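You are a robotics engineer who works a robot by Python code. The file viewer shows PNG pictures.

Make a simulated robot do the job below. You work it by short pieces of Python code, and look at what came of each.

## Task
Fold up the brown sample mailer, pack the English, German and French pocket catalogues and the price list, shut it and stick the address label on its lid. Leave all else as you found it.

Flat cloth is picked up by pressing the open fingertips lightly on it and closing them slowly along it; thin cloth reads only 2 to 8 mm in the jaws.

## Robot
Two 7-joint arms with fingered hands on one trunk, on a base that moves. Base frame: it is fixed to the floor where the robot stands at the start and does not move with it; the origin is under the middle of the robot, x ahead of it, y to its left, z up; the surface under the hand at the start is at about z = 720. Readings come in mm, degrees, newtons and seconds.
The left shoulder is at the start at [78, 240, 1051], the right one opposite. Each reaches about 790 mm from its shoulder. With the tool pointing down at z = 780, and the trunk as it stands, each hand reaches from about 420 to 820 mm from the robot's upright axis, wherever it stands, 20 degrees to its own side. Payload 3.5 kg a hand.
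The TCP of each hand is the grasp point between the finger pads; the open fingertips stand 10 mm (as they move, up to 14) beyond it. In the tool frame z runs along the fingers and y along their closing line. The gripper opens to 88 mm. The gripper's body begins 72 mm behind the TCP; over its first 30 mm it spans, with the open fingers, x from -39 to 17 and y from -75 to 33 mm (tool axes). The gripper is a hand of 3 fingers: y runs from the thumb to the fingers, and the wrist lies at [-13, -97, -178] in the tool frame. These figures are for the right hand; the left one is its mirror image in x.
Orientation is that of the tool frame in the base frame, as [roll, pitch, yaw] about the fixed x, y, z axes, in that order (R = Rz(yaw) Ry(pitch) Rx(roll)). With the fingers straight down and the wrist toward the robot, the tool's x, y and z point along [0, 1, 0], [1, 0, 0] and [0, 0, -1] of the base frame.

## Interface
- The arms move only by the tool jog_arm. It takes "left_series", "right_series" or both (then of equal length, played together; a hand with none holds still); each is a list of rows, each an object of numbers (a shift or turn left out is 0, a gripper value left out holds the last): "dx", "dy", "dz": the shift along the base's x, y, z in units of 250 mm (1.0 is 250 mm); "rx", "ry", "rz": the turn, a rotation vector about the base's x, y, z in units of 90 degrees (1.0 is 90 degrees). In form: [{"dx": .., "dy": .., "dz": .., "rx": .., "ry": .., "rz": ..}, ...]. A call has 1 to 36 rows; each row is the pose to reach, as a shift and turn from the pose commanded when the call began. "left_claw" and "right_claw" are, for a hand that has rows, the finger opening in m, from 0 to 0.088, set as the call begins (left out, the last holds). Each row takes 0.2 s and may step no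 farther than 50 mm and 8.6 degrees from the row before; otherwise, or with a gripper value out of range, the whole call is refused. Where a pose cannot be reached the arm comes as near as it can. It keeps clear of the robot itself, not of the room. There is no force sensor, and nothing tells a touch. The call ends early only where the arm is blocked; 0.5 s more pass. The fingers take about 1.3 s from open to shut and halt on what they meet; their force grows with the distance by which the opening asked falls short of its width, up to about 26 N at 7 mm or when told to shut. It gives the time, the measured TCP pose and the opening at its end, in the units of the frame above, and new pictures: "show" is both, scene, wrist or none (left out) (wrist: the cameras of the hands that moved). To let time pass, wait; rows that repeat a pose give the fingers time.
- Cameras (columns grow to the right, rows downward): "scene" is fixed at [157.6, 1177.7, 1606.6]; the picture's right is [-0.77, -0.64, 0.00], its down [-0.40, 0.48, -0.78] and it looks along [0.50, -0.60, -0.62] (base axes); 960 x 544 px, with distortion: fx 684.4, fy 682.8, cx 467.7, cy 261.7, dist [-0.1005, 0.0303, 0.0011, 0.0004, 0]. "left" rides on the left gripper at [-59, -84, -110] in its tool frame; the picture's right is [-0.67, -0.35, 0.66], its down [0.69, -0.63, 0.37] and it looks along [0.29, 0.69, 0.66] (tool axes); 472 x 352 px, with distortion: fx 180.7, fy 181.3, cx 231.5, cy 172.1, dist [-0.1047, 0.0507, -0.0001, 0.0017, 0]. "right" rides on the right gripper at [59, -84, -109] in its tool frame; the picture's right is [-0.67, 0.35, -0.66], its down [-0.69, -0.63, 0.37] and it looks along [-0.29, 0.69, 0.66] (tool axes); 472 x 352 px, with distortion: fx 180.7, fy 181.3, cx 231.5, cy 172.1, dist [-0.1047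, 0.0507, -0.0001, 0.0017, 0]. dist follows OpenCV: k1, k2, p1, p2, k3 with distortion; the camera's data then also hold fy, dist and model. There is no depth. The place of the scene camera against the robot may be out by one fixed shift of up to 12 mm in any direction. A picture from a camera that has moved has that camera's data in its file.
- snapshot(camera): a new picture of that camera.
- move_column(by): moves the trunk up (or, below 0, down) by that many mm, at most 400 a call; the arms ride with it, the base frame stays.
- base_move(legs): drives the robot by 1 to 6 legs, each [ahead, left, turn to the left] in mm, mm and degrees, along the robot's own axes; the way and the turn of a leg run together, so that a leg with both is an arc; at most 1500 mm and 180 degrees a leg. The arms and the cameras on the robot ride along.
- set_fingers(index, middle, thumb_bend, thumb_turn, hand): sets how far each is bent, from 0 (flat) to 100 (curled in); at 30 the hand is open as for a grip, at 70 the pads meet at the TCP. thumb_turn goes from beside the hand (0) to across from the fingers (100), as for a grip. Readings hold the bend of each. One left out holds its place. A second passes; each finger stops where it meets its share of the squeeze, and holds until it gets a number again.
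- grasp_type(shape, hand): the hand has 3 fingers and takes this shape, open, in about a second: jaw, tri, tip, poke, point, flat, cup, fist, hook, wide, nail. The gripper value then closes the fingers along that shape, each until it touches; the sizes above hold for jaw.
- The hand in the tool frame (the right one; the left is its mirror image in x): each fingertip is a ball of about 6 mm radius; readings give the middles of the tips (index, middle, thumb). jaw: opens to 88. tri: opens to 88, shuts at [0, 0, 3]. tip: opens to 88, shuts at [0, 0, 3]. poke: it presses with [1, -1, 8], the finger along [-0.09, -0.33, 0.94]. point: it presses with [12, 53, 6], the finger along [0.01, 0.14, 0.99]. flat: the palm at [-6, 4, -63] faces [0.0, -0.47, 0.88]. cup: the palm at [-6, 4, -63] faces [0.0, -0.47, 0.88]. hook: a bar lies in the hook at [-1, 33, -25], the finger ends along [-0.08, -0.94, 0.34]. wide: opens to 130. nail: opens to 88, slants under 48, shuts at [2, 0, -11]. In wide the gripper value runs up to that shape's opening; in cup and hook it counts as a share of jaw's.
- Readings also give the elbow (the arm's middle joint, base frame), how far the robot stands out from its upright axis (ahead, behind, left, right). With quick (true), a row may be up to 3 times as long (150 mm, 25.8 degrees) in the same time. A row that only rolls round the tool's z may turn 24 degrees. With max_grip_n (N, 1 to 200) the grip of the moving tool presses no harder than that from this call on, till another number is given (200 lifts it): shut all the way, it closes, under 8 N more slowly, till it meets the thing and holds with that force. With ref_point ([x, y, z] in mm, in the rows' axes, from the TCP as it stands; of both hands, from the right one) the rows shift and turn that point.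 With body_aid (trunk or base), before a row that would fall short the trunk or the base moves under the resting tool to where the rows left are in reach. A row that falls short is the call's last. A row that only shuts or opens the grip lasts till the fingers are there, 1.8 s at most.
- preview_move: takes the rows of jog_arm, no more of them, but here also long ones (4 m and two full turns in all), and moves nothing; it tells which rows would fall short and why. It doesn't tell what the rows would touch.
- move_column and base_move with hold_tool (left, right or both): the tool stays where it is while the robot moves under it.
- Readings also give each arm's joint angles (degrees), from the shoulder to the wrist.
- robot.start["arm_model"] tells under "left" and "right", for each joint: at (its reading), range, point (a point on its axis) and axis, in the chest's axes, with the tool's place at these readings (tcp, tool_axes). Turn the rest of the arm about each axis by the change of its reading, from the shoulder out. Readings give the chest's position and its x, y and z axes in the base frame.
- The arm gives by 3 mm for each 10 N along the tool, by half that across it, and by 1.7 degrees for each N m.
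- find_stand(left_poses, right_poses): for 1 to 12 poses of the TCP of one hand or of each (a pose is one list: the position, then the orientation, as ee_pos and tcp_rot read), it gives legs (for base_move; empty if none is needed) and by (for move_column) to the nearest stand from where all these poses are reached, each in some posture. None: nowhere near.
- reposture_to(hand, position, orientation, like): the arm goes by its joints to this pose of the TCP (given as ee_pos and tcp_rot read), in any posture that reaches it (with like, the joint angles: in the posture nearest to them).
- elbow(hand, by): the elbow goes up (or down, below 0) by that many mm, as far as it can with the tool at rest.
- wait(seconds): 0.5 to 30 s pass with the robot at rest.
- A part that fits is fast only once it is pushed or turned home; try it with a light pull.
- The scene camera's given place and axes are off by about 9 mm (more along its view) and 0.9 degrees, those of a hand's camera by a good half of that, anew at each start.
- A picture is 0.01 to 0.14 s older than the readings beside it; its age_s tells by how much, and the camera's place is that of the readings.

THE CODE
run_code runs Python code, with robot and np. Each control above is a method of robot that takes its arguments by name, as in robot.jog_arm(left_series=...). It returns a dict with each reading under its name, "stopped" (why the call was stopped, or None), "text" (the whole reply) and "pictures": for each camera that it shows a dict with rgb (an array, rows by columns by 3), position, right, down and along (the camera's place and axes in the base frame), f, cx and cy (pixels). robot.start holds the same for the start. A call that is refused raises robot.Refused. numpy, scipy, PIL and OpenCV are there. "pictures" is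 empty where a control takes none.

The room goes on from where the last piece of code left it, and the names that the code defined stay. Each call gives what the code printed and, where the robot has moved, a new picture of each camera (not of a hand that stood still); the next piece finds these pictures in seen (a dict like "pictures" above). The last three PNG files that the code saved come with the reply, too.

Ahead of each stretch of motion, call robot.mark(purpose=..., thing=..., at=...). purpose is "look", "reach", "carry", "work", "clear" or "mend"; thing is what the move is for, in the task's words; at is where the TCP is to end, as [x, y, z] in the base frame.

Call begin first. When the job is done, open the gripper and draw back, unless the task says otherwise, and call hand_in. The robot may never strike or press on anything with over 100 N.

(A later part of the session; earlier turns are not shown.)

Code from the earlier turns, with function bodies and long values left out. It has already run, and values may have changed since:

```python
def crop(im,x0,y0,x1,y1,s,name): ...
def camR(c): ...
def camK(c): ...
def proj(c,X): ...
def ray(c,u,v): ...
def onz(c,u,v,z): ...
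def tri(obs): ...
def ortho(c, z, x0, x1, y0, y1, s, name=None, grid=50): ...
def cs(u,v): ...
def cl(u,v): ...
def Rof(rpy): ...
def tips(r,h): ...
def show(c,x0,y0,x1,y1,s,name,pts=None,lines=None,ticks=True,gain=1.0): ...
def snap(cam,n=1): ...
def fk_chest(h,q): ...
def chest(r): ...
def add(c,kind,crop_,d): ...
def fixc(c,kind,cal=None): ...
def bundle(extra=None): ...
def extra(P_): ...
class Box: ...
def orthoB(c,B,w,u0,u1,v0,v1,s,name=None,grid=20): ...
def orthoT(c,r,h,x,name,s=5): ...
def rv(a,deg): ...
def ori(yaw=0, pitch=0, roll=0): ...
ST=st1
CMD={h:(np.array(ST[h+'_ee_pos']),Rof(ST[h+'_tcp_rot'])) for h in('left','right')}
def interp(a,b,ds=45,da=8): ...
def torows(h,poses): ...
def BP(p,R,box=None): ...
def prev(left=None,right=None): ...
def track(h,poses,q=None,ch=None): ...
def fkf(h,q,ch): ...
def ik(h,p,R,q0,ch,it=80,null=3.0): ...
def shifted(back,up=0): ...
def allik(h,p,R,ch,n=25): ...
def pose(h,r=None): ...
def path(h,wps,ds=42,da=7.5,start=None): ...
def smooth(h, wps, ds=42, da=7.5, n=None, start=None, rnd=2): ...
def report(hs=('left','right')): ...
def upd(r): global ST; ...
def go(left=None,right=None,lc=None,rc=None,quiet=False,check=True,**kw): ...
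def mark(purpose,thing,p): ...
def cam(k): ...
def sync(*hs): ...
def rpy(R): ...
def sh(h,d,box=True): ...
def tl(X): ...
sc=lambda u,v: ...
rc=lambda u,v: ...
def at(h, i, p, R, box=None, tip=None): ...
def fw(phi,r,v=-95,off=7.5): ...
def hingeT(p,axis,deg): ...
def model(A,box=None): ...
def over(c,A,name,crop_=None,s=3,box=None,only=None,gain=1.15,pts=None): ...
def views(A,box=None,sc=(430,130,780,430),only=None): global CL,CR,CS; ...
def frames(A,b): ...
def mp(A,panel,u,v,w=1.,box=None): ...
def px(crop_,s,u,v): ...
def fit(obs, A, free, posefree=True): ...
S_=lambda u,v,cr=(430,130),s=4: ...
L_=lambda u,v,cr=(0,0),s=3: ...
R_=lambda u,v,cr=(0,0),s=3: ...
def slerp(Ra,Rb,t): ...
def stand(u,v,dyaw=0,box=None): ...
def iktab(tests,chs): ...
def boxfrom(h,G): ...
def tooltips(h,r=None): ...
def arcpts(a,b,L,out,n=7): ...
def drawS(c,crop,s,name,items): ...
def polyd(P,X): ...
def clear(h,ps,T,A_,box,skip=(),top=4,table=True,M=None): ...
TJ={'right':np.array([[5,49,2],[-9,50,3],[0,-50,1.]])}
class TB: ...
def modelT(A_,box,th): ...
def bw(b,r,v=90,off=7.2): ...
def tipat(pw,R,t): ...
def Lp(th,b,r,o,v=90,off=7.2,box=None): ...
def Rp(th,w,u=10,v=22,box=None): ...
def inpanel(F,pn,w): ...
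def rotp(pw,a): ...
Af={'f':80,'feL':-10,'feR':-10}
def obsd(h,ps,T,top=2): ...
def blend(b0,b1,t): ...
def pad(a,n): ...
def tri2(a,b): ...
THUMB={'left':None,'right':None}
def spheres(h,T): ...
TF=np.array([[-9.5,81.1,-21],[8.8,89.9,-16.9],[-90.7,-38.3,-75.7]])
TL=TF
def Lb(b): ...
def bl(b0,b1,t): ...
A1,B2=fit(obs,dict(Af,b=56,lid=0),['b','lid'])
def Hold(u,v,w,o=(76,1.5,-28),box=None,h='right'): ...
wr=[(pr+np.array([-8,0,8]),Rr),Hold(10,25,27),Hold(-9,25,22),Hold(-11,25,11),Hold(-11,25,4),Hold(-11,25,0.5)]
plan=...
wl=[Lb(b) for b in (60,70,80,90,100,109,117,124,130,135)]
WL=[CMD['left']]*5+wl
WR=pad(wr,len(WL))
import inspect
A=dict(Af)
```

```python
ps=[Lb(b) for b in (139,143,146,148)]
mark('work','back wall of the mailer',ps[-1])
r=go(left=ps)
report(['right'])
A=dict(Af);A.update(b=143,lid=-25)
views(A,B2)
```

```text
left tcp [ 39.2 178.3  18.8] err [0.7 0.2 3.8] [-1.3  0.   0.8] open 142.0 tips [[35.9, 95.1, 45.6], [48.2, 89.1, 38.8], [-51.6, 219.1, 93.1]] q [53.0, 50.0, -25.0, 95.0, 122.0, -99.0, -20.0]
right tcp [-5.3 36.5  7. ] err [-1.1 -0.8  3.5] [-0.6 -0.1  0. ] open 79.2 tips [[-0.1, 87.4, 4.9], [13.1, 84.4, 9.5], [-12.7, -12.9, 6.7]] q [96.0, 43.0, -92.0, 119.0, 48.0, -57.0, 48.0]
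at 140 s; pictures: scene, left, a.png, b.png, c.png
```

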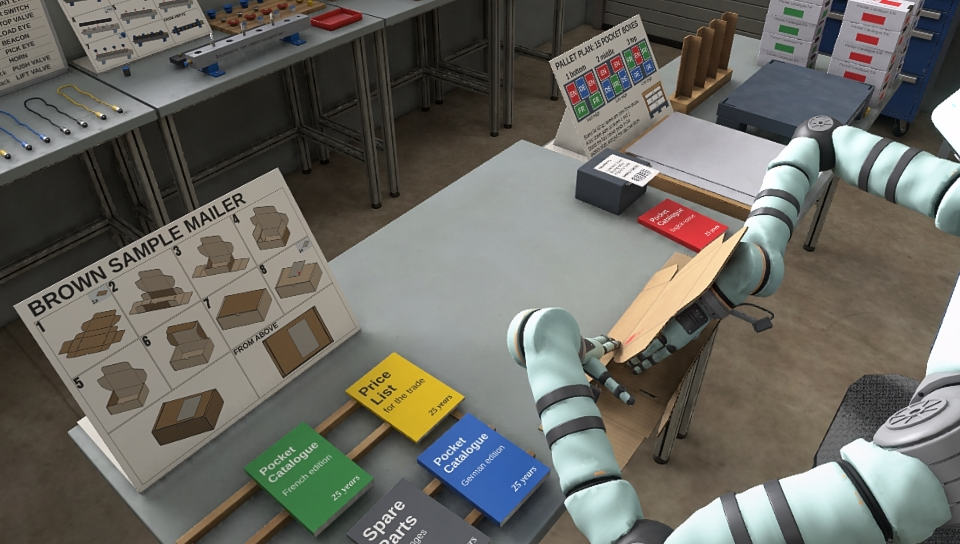

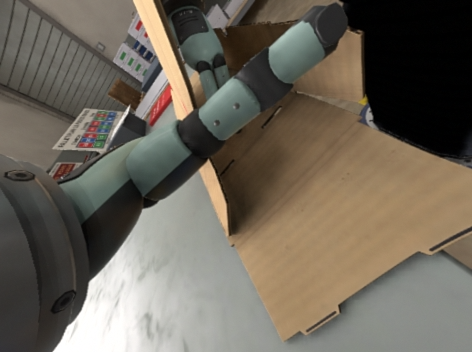

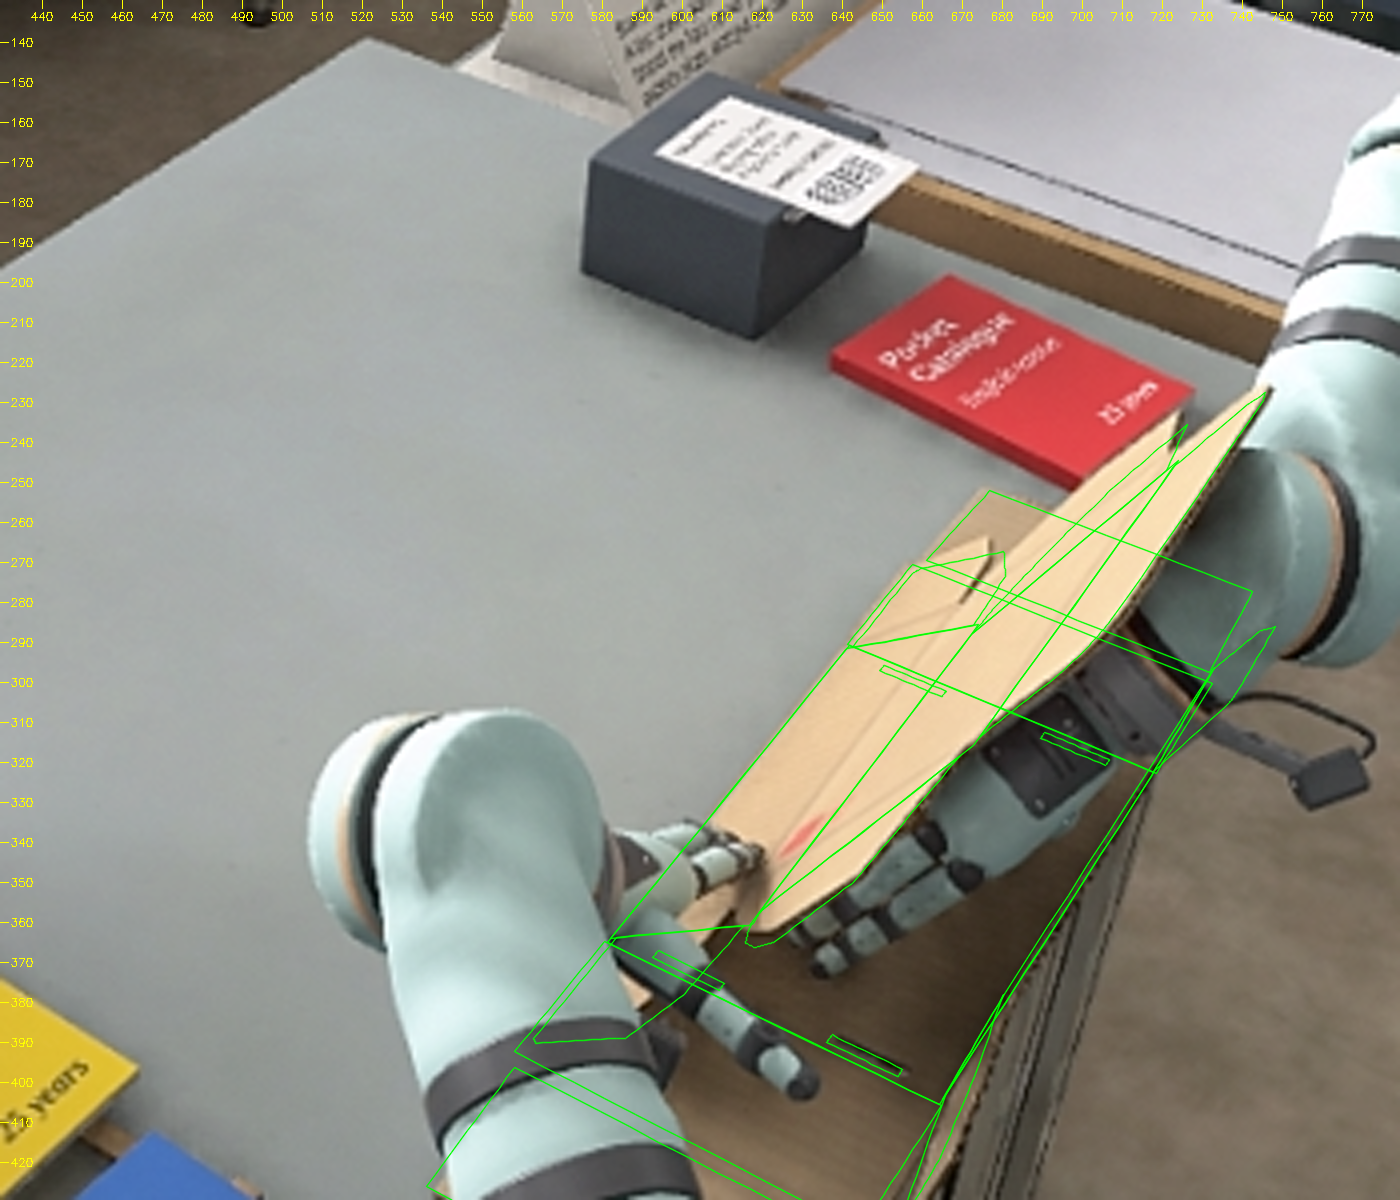

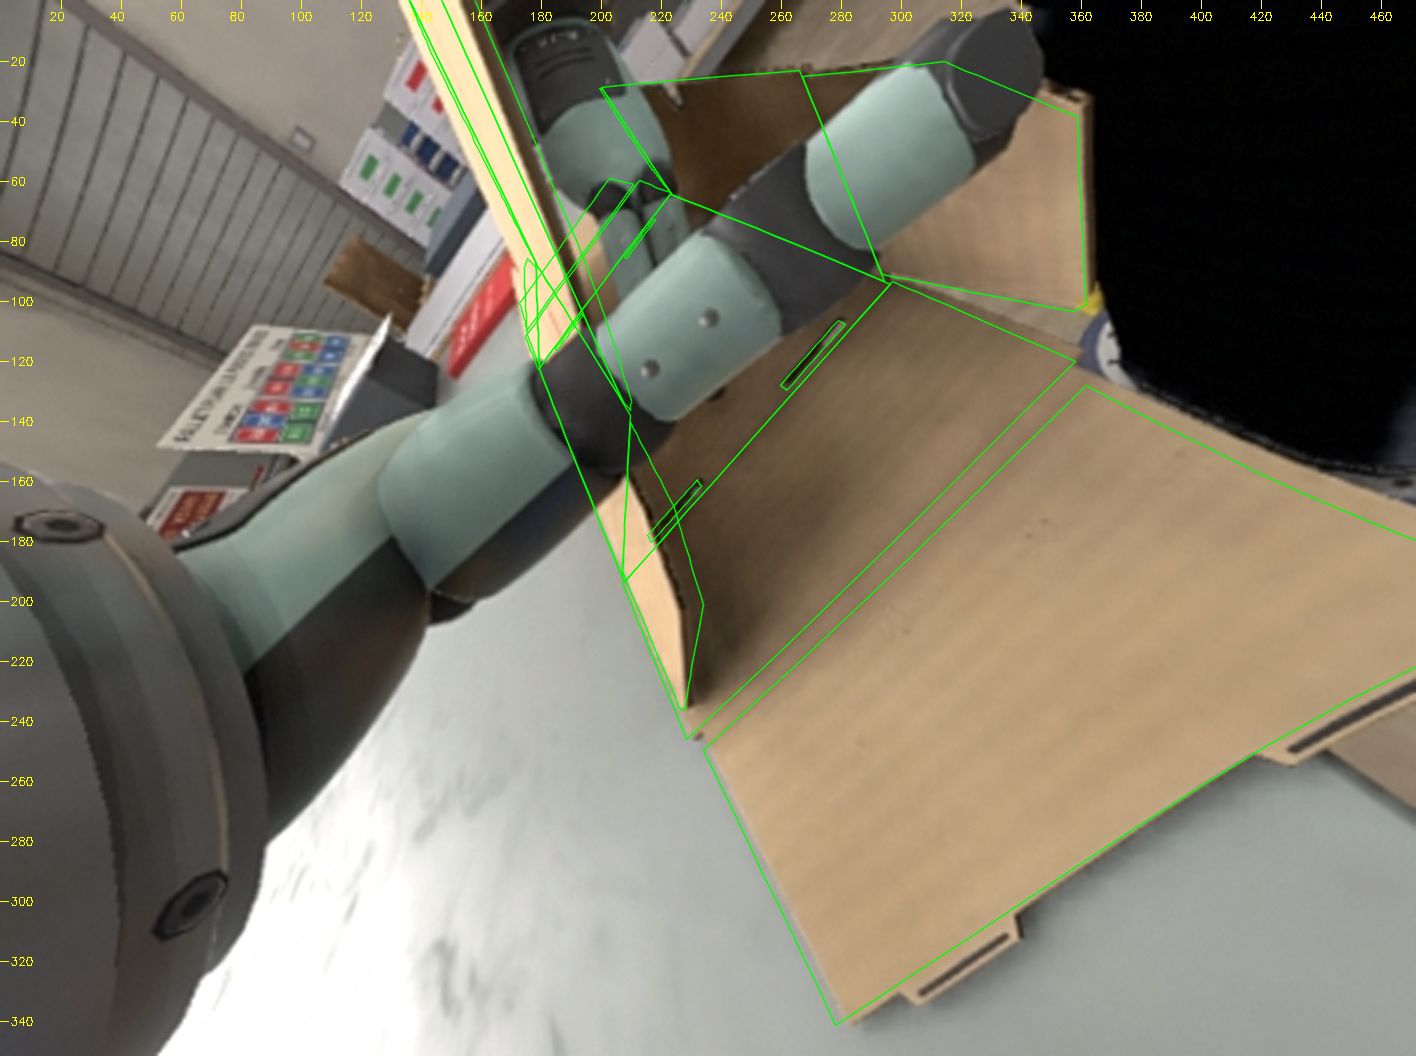

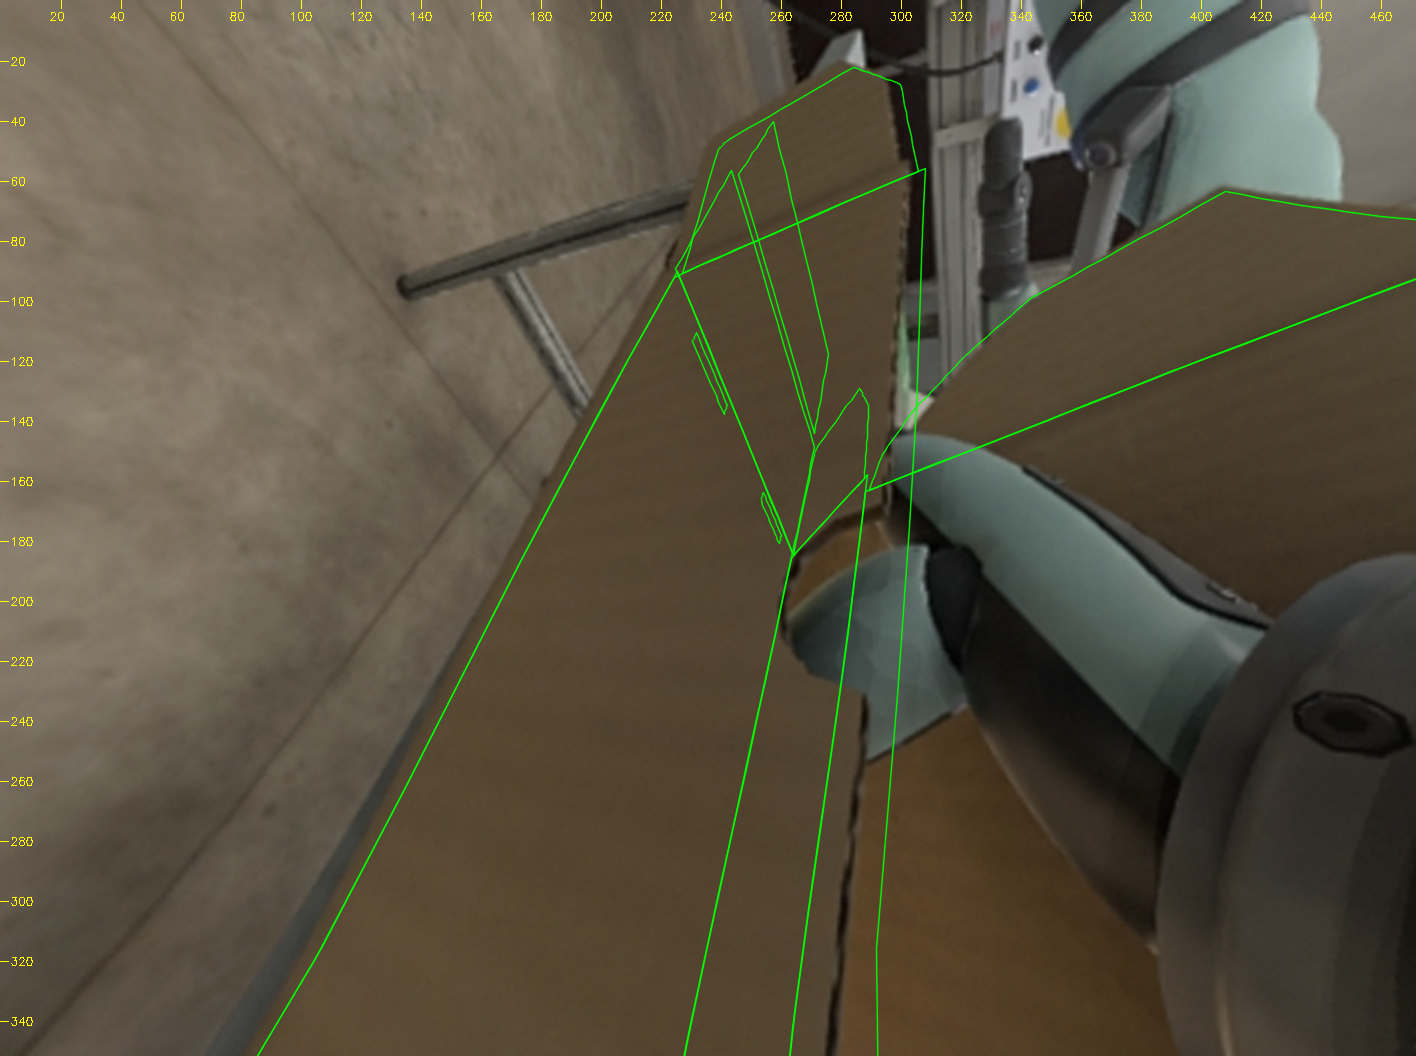

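```python
for t in tips(ST,'left')[:2]:
    q=B2.L(t); d=q[[0,2]]-[71,1]; a=np.degrees(np.arctan2(d[1],d[0])); rr=np.linalg.norm(d)
    print(q.round(1),a+np.degrees(np.arcsin(7.2/rr)),rr)
cr=(430,130)
obs=[(*S_(958,605,cr),'beR',(138,-107)),(*S_(988,537,cr),'beR',(122,-174)),(*L_(683,603),'beL',(122,174)),(*L_(683,708),'beL',(74,174))]
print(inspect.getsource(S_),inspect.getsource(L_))
A2,b2=fit(obs,A,['b'],True)
```

```text
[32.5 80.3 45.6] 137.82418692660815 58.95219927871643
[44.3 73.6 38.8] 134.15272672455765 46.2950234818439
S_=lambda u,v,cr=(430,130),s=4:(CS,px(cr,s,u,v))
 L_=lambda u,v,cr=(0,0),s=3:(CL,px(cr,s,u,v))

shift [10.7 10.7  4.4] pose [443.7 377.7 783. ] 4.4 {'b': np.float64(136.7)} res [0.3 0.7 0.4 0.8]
at 140 s; pictures: none, as the robot has not moved
```

```python
ps=[Lb(b) for b in (152,155,157)]
for p in ps[-1:]:
    print(clear('left',p,TF,dict(Af,b=145,lid=-27),B2,top=6))
mark('work','back wall of the mailer',ps[-1])
r=go(left=ps)
report(['right'])
def wallang():
    for t in tips(ST,'left')[:2]:
        q=B2.L(t); d=q[[0,2]]-[71,1]; a=np.degrees(np.arctan2(d[1],d[0])); rr=np.linalg.norm(d)
        print(q.round(1),round(a+np.degrees(np.arcsin(7.2/rr)),1),round(rr,1))
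wallang()
A=dict(Af);A.update(b=144,lid=-27)
views(A,B2)
```

```text
[(-6.4, 'b', 'mid7'), (-0.1, 'lid', 'idx6'), (2.9, 'lfL', 'idx5'), (7.8, 'beL', 'idx5'), (17.1, 'base', 'mid7'), (19.1, 'table', 'mid7')]
left tcp [ 34.5 178.9  13.7] err [0.8 0.9 5.5] [-2.  -0.1  0.8] open 144.1 tips [[31.2, 94.9, 43.9], [44.8, 89.4, 33.7], [-56.5, 219.5, 87.9]] q [52.0, 50.0, -25.0, 96.0, 121.0, -99.0, -20.0]
right tcp [-5.5 36.8  6.9] err [-1.3 -0.5  3.4] [-0.6 -0.1 -0. ] open 79.3 tips [[0.2, 87.7, 3.0], [13.0, 84.7, 9.5], [-13.0, -12.6, 6.5]] q [96.0, 43.0, -92.0, 119.0, 48.0, -57.0, 48.0]
[27.8 80.4 43.9] 142.0 60.9
[41.  74.1 33.7] 142.0 44.4
at 142 s; pictures: scene, left, a.png, b.png, c.png
```

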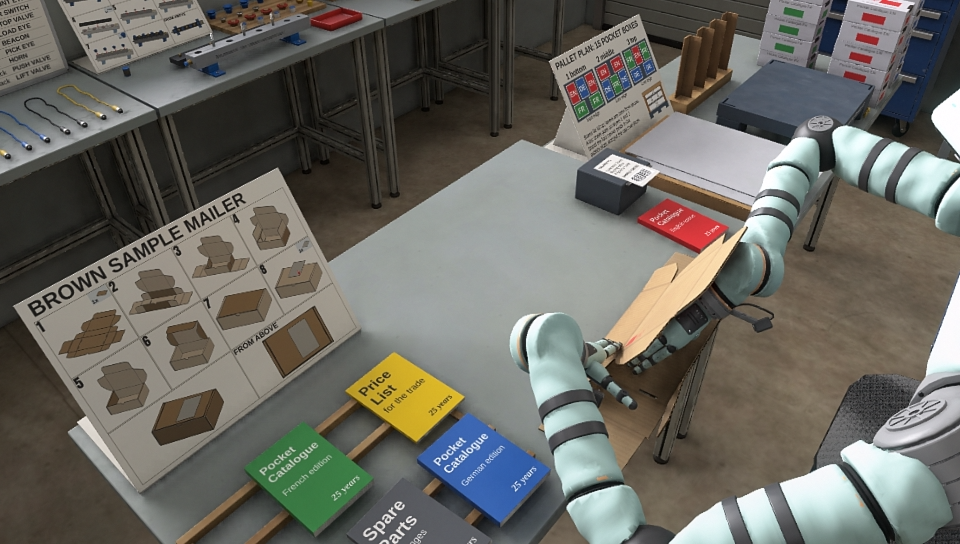

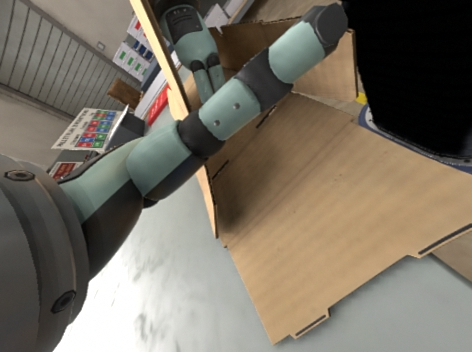

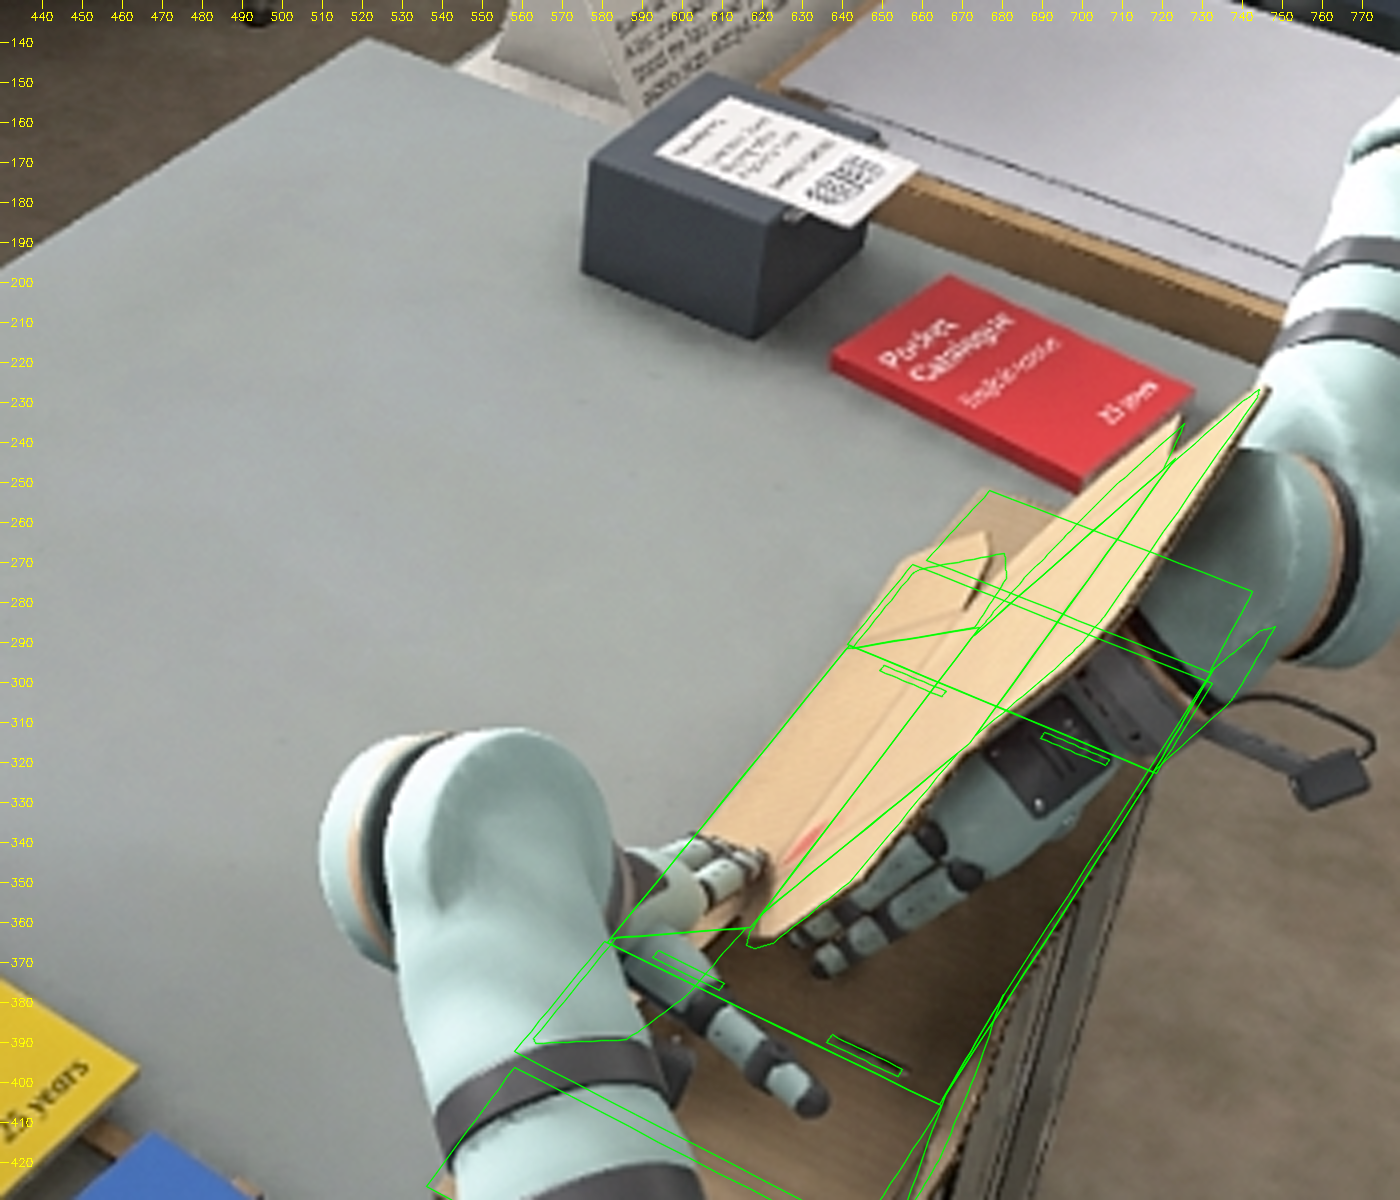

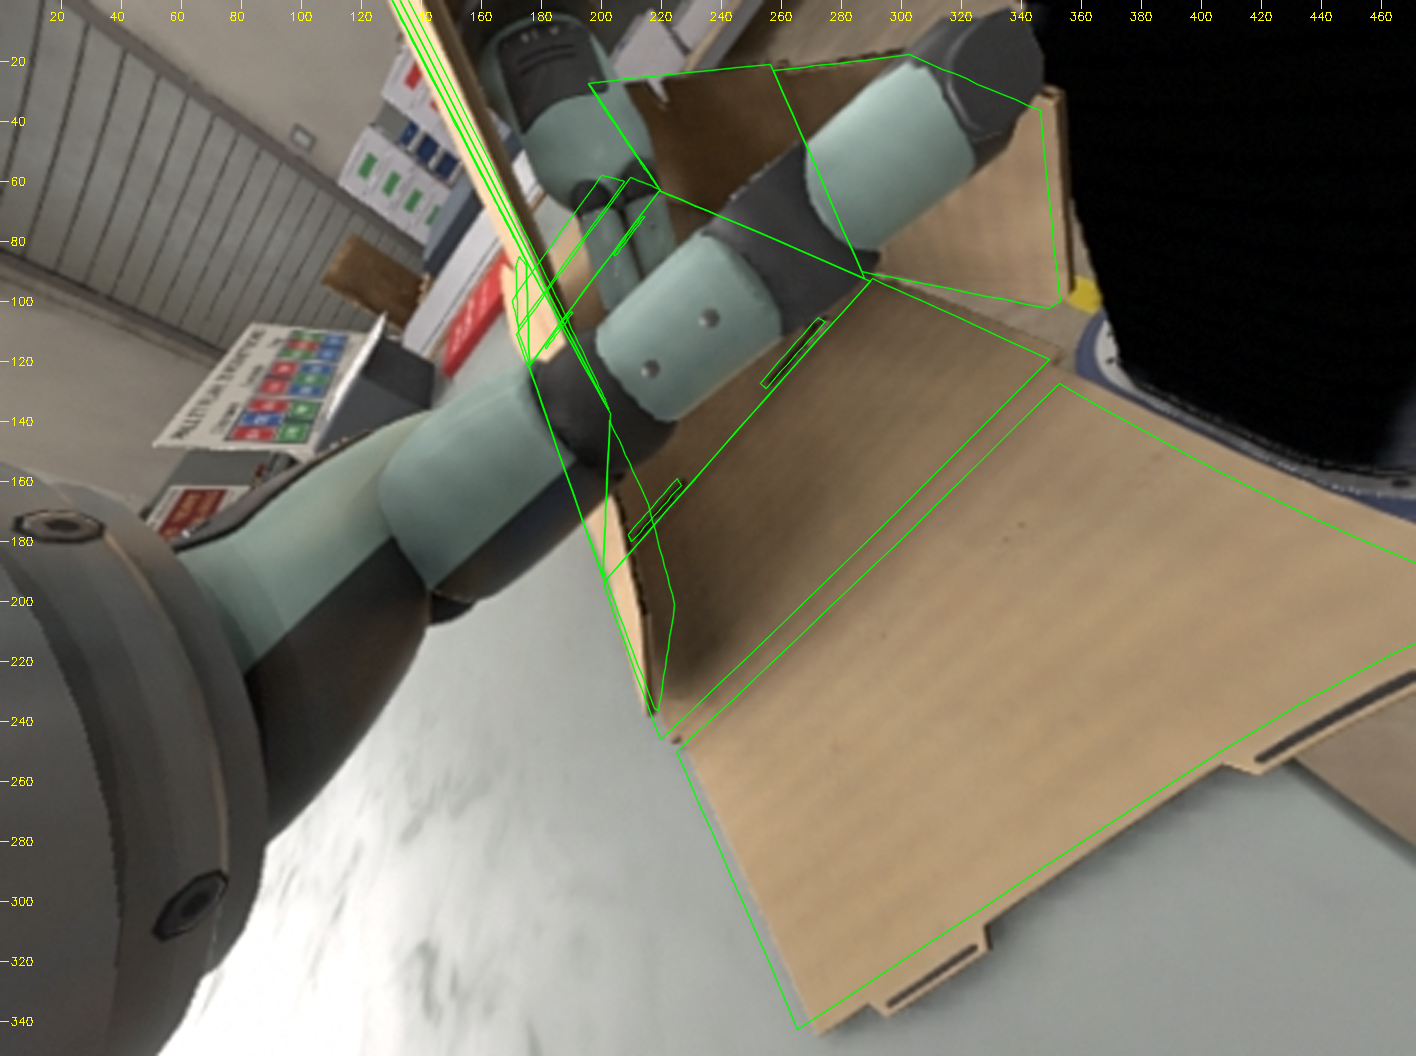

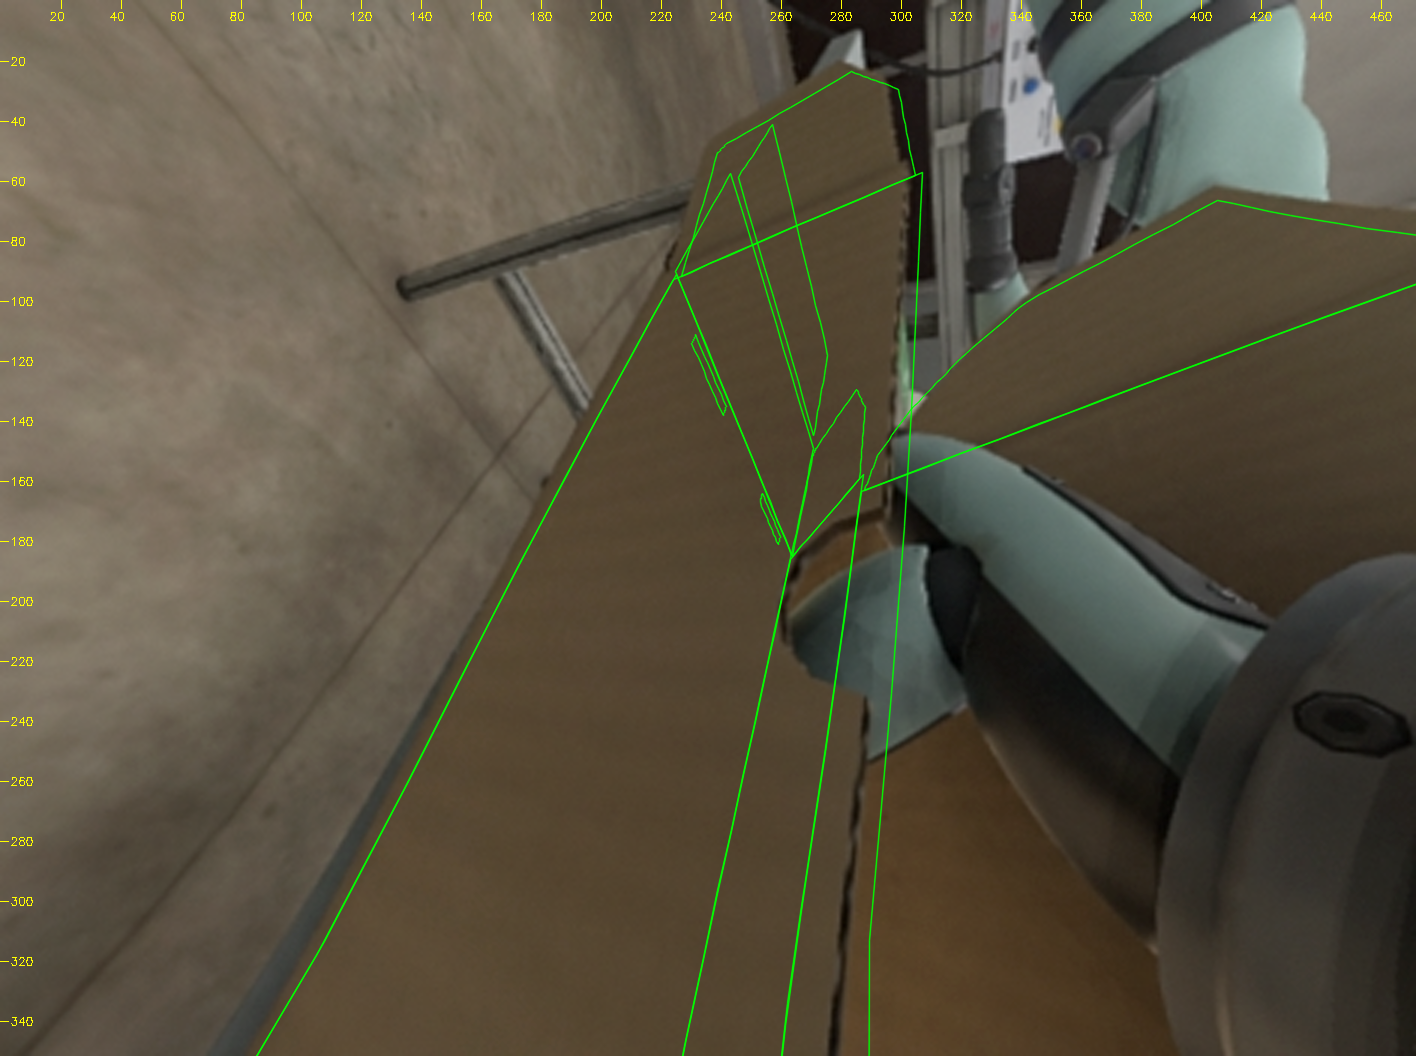

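```python
ps=[Lb(b) for b in (150,140,129,118,107,96,86,77,70,67)]
mark('work','back wall of the mailer',ps[-1])
r=go(left=ps)
report(['right'])
A=dict(Af);A.update(b=77,lid=-5,beL=-5,beR=-5)
views(A,B2)
```

```text
left tcp [ 99. 164.   2.] err [-1.  -0.4  0.8] [ 0.  -0.2 -0.1] open 138.5 tips [[107.1, 101.7, 58.1], [124.6, 94.3, 53.0], [20.6, 229.3, 71.4]] q [59.0, 38.0, -20.0, 58.0, 142.0, -103.0, -36.0]
right tcp [-5.5 36.6  7. ] err [-1.3 -0.7  3.5] [-0.6 -0.1 -0.1] open 79.2 tips [[0.3, 87.5, 3.1], [13.0, 84.5, 9.6], [-12.7, -11.2, 6.7]] q [96.0, 43.0, -92.0, 119.0, 48.0, -58.0, 48.0]
at 146 s; pictures: scene, left, a.png, b.png, c.png
```

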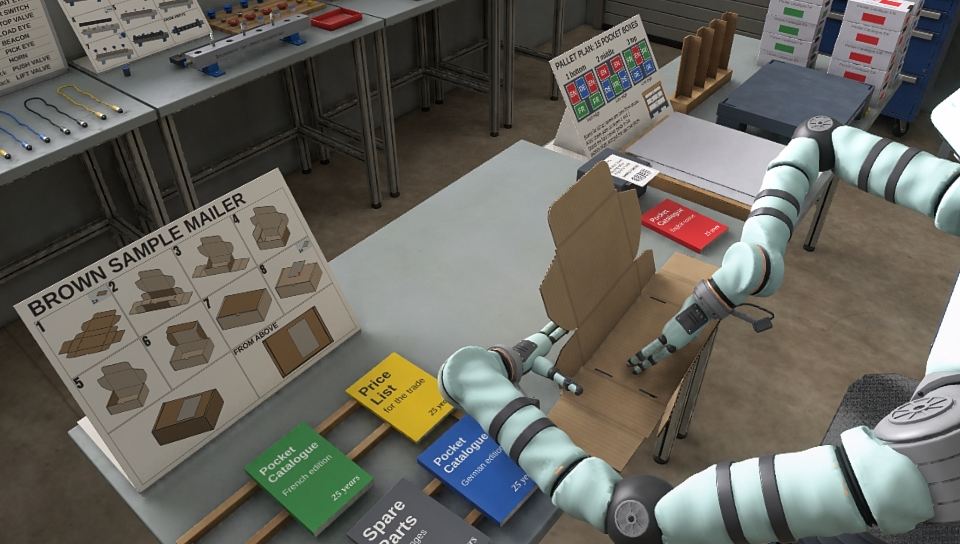

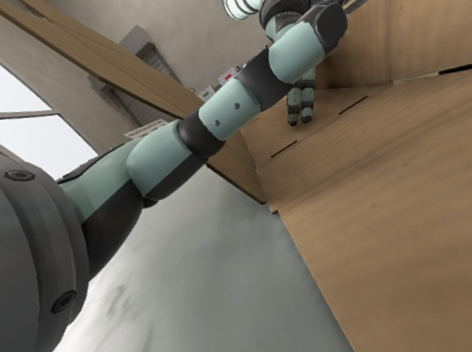

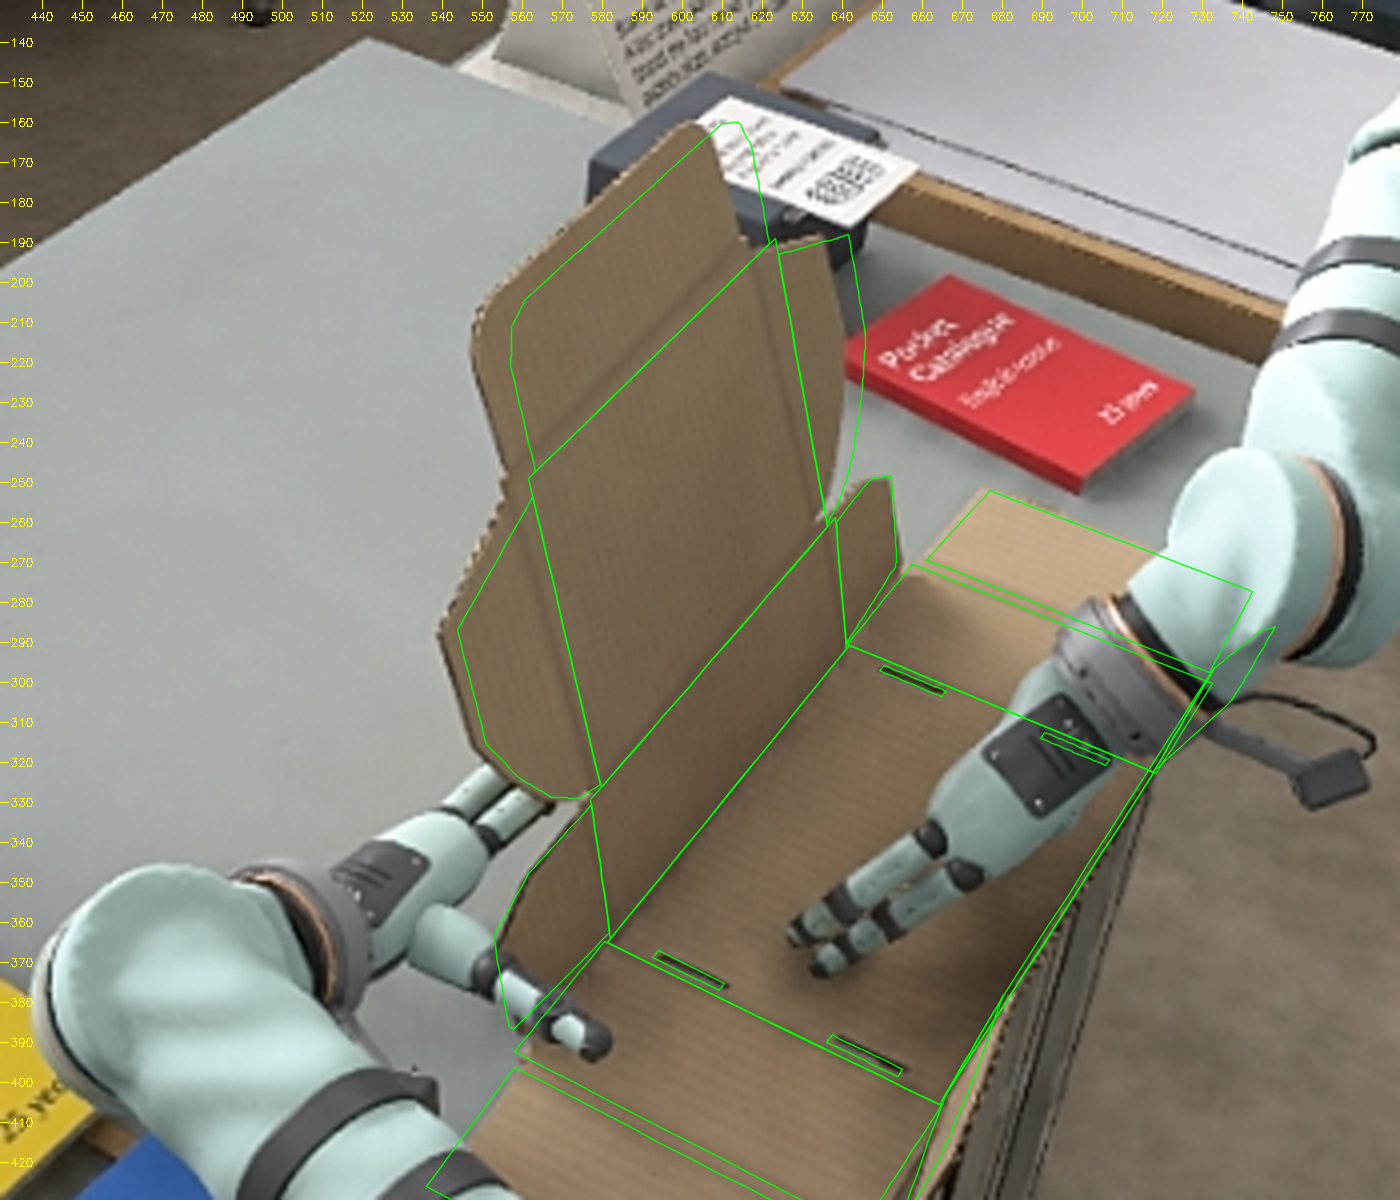

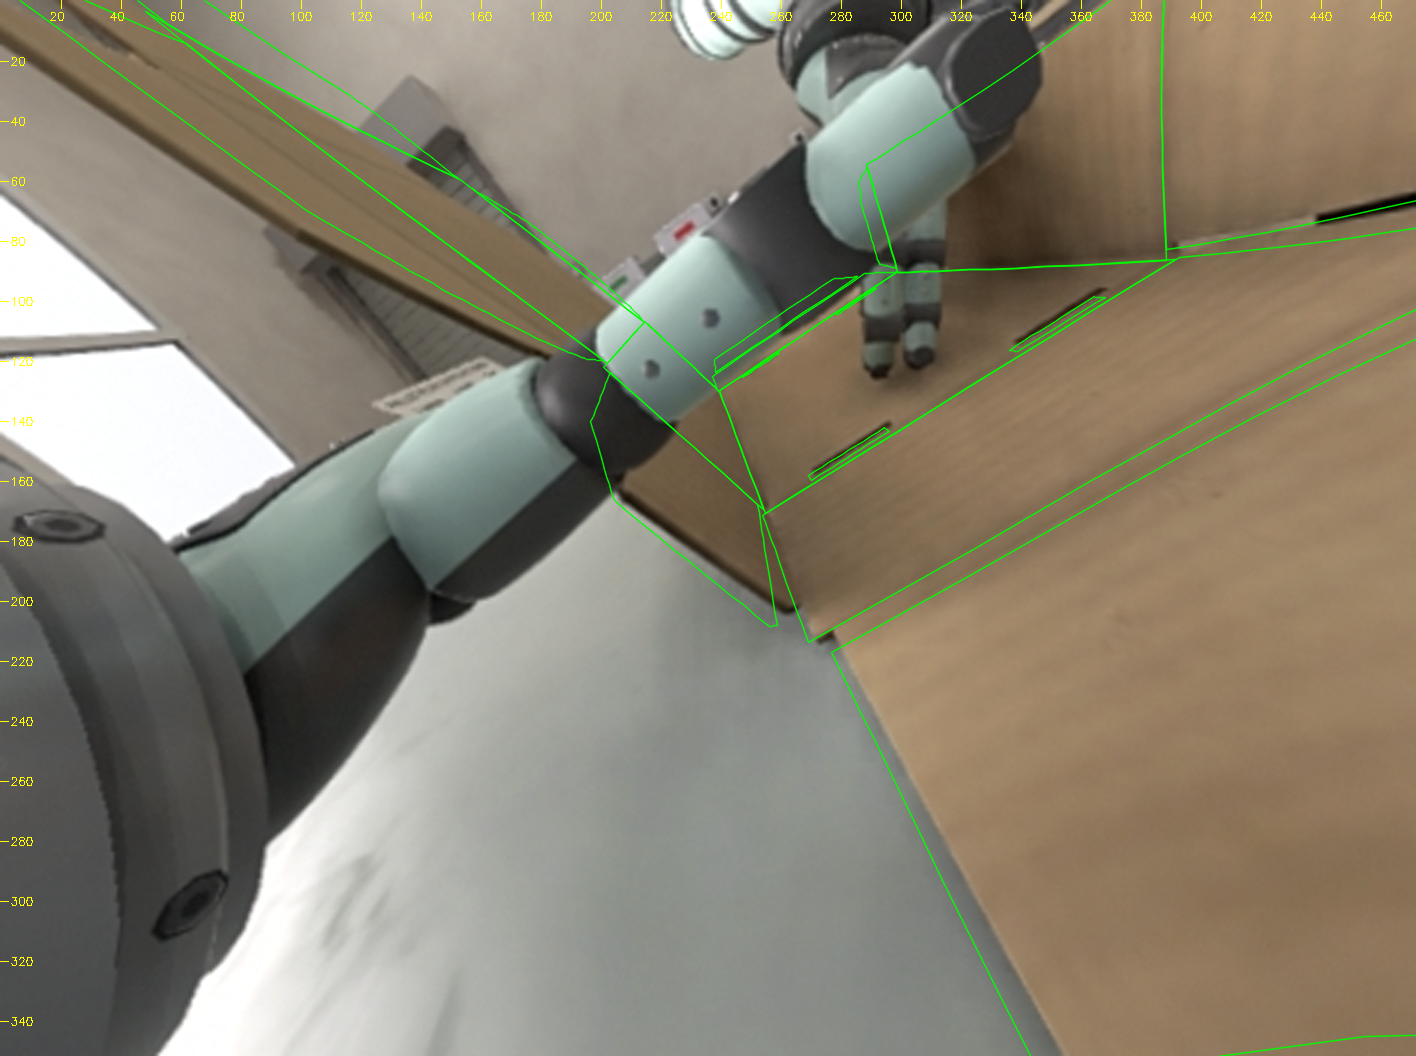

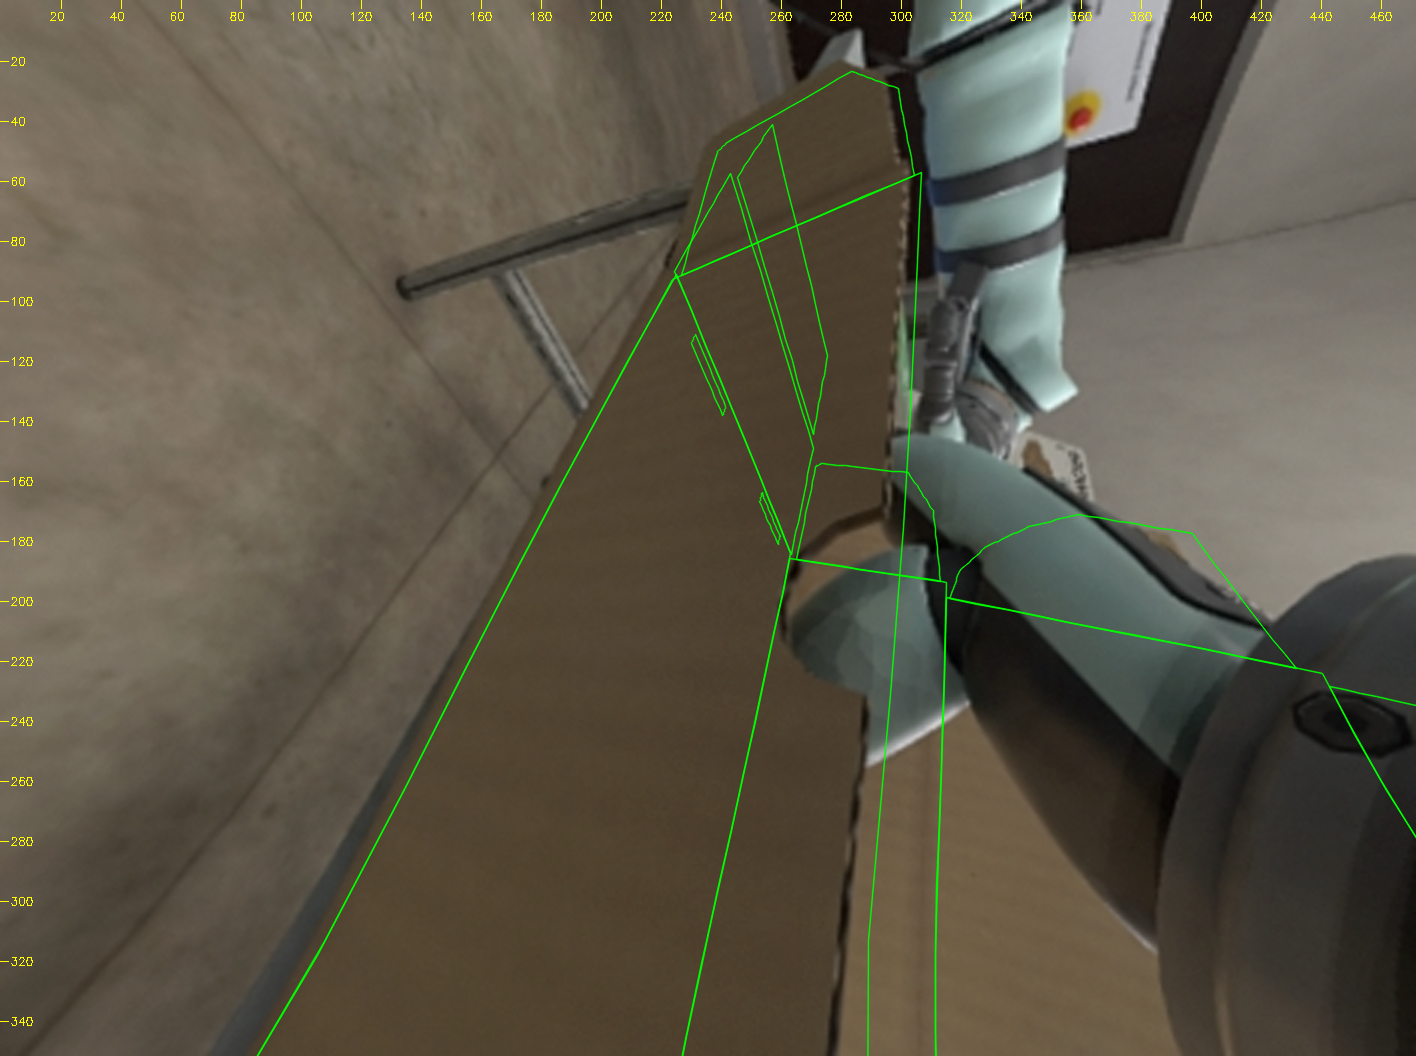

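```python
CS=cam('scene')
show(CS,520,140,680,300,8,'a.png',gain=1.3)
show(CS,530,290,740,490,6,'b.png',gain=1.3)
print(THUMB); print(TJ,TF,TL)
```

```text
{'left': [(-12, -20, -80, 16), (-24, -21, -79, 14), (-36, -22, -78, 11), (-45, -24, -78, 8.5), (-56, -27, -77, 7), (-68, -30, -77, 7.5), (-80, -34, -76, 6.5), (-90.7, -38.3, -75.7, 6)], 'right': None}
{'right': array([[  5.,  49.,   2.],
       [ -9.,  50.,   3.],
       [  0., -50.,   1.]]), 'left': array([[ -5.,  49.,   2.],
       [  9.,  50.,   3.],
       [ -0., -50.,   1.]])} [[ -9.5  81.1 -21. ]
 [  8.8  89.9 -16.9]
 [-90.7 -38.3 -75.7]] [[ -9.5  81.1 -21. ]
 [  8.8  89.9 -16.9]
 [-90.7 -38.3 -75.7]]
at 148 s; pictures: a.png, b.png
```

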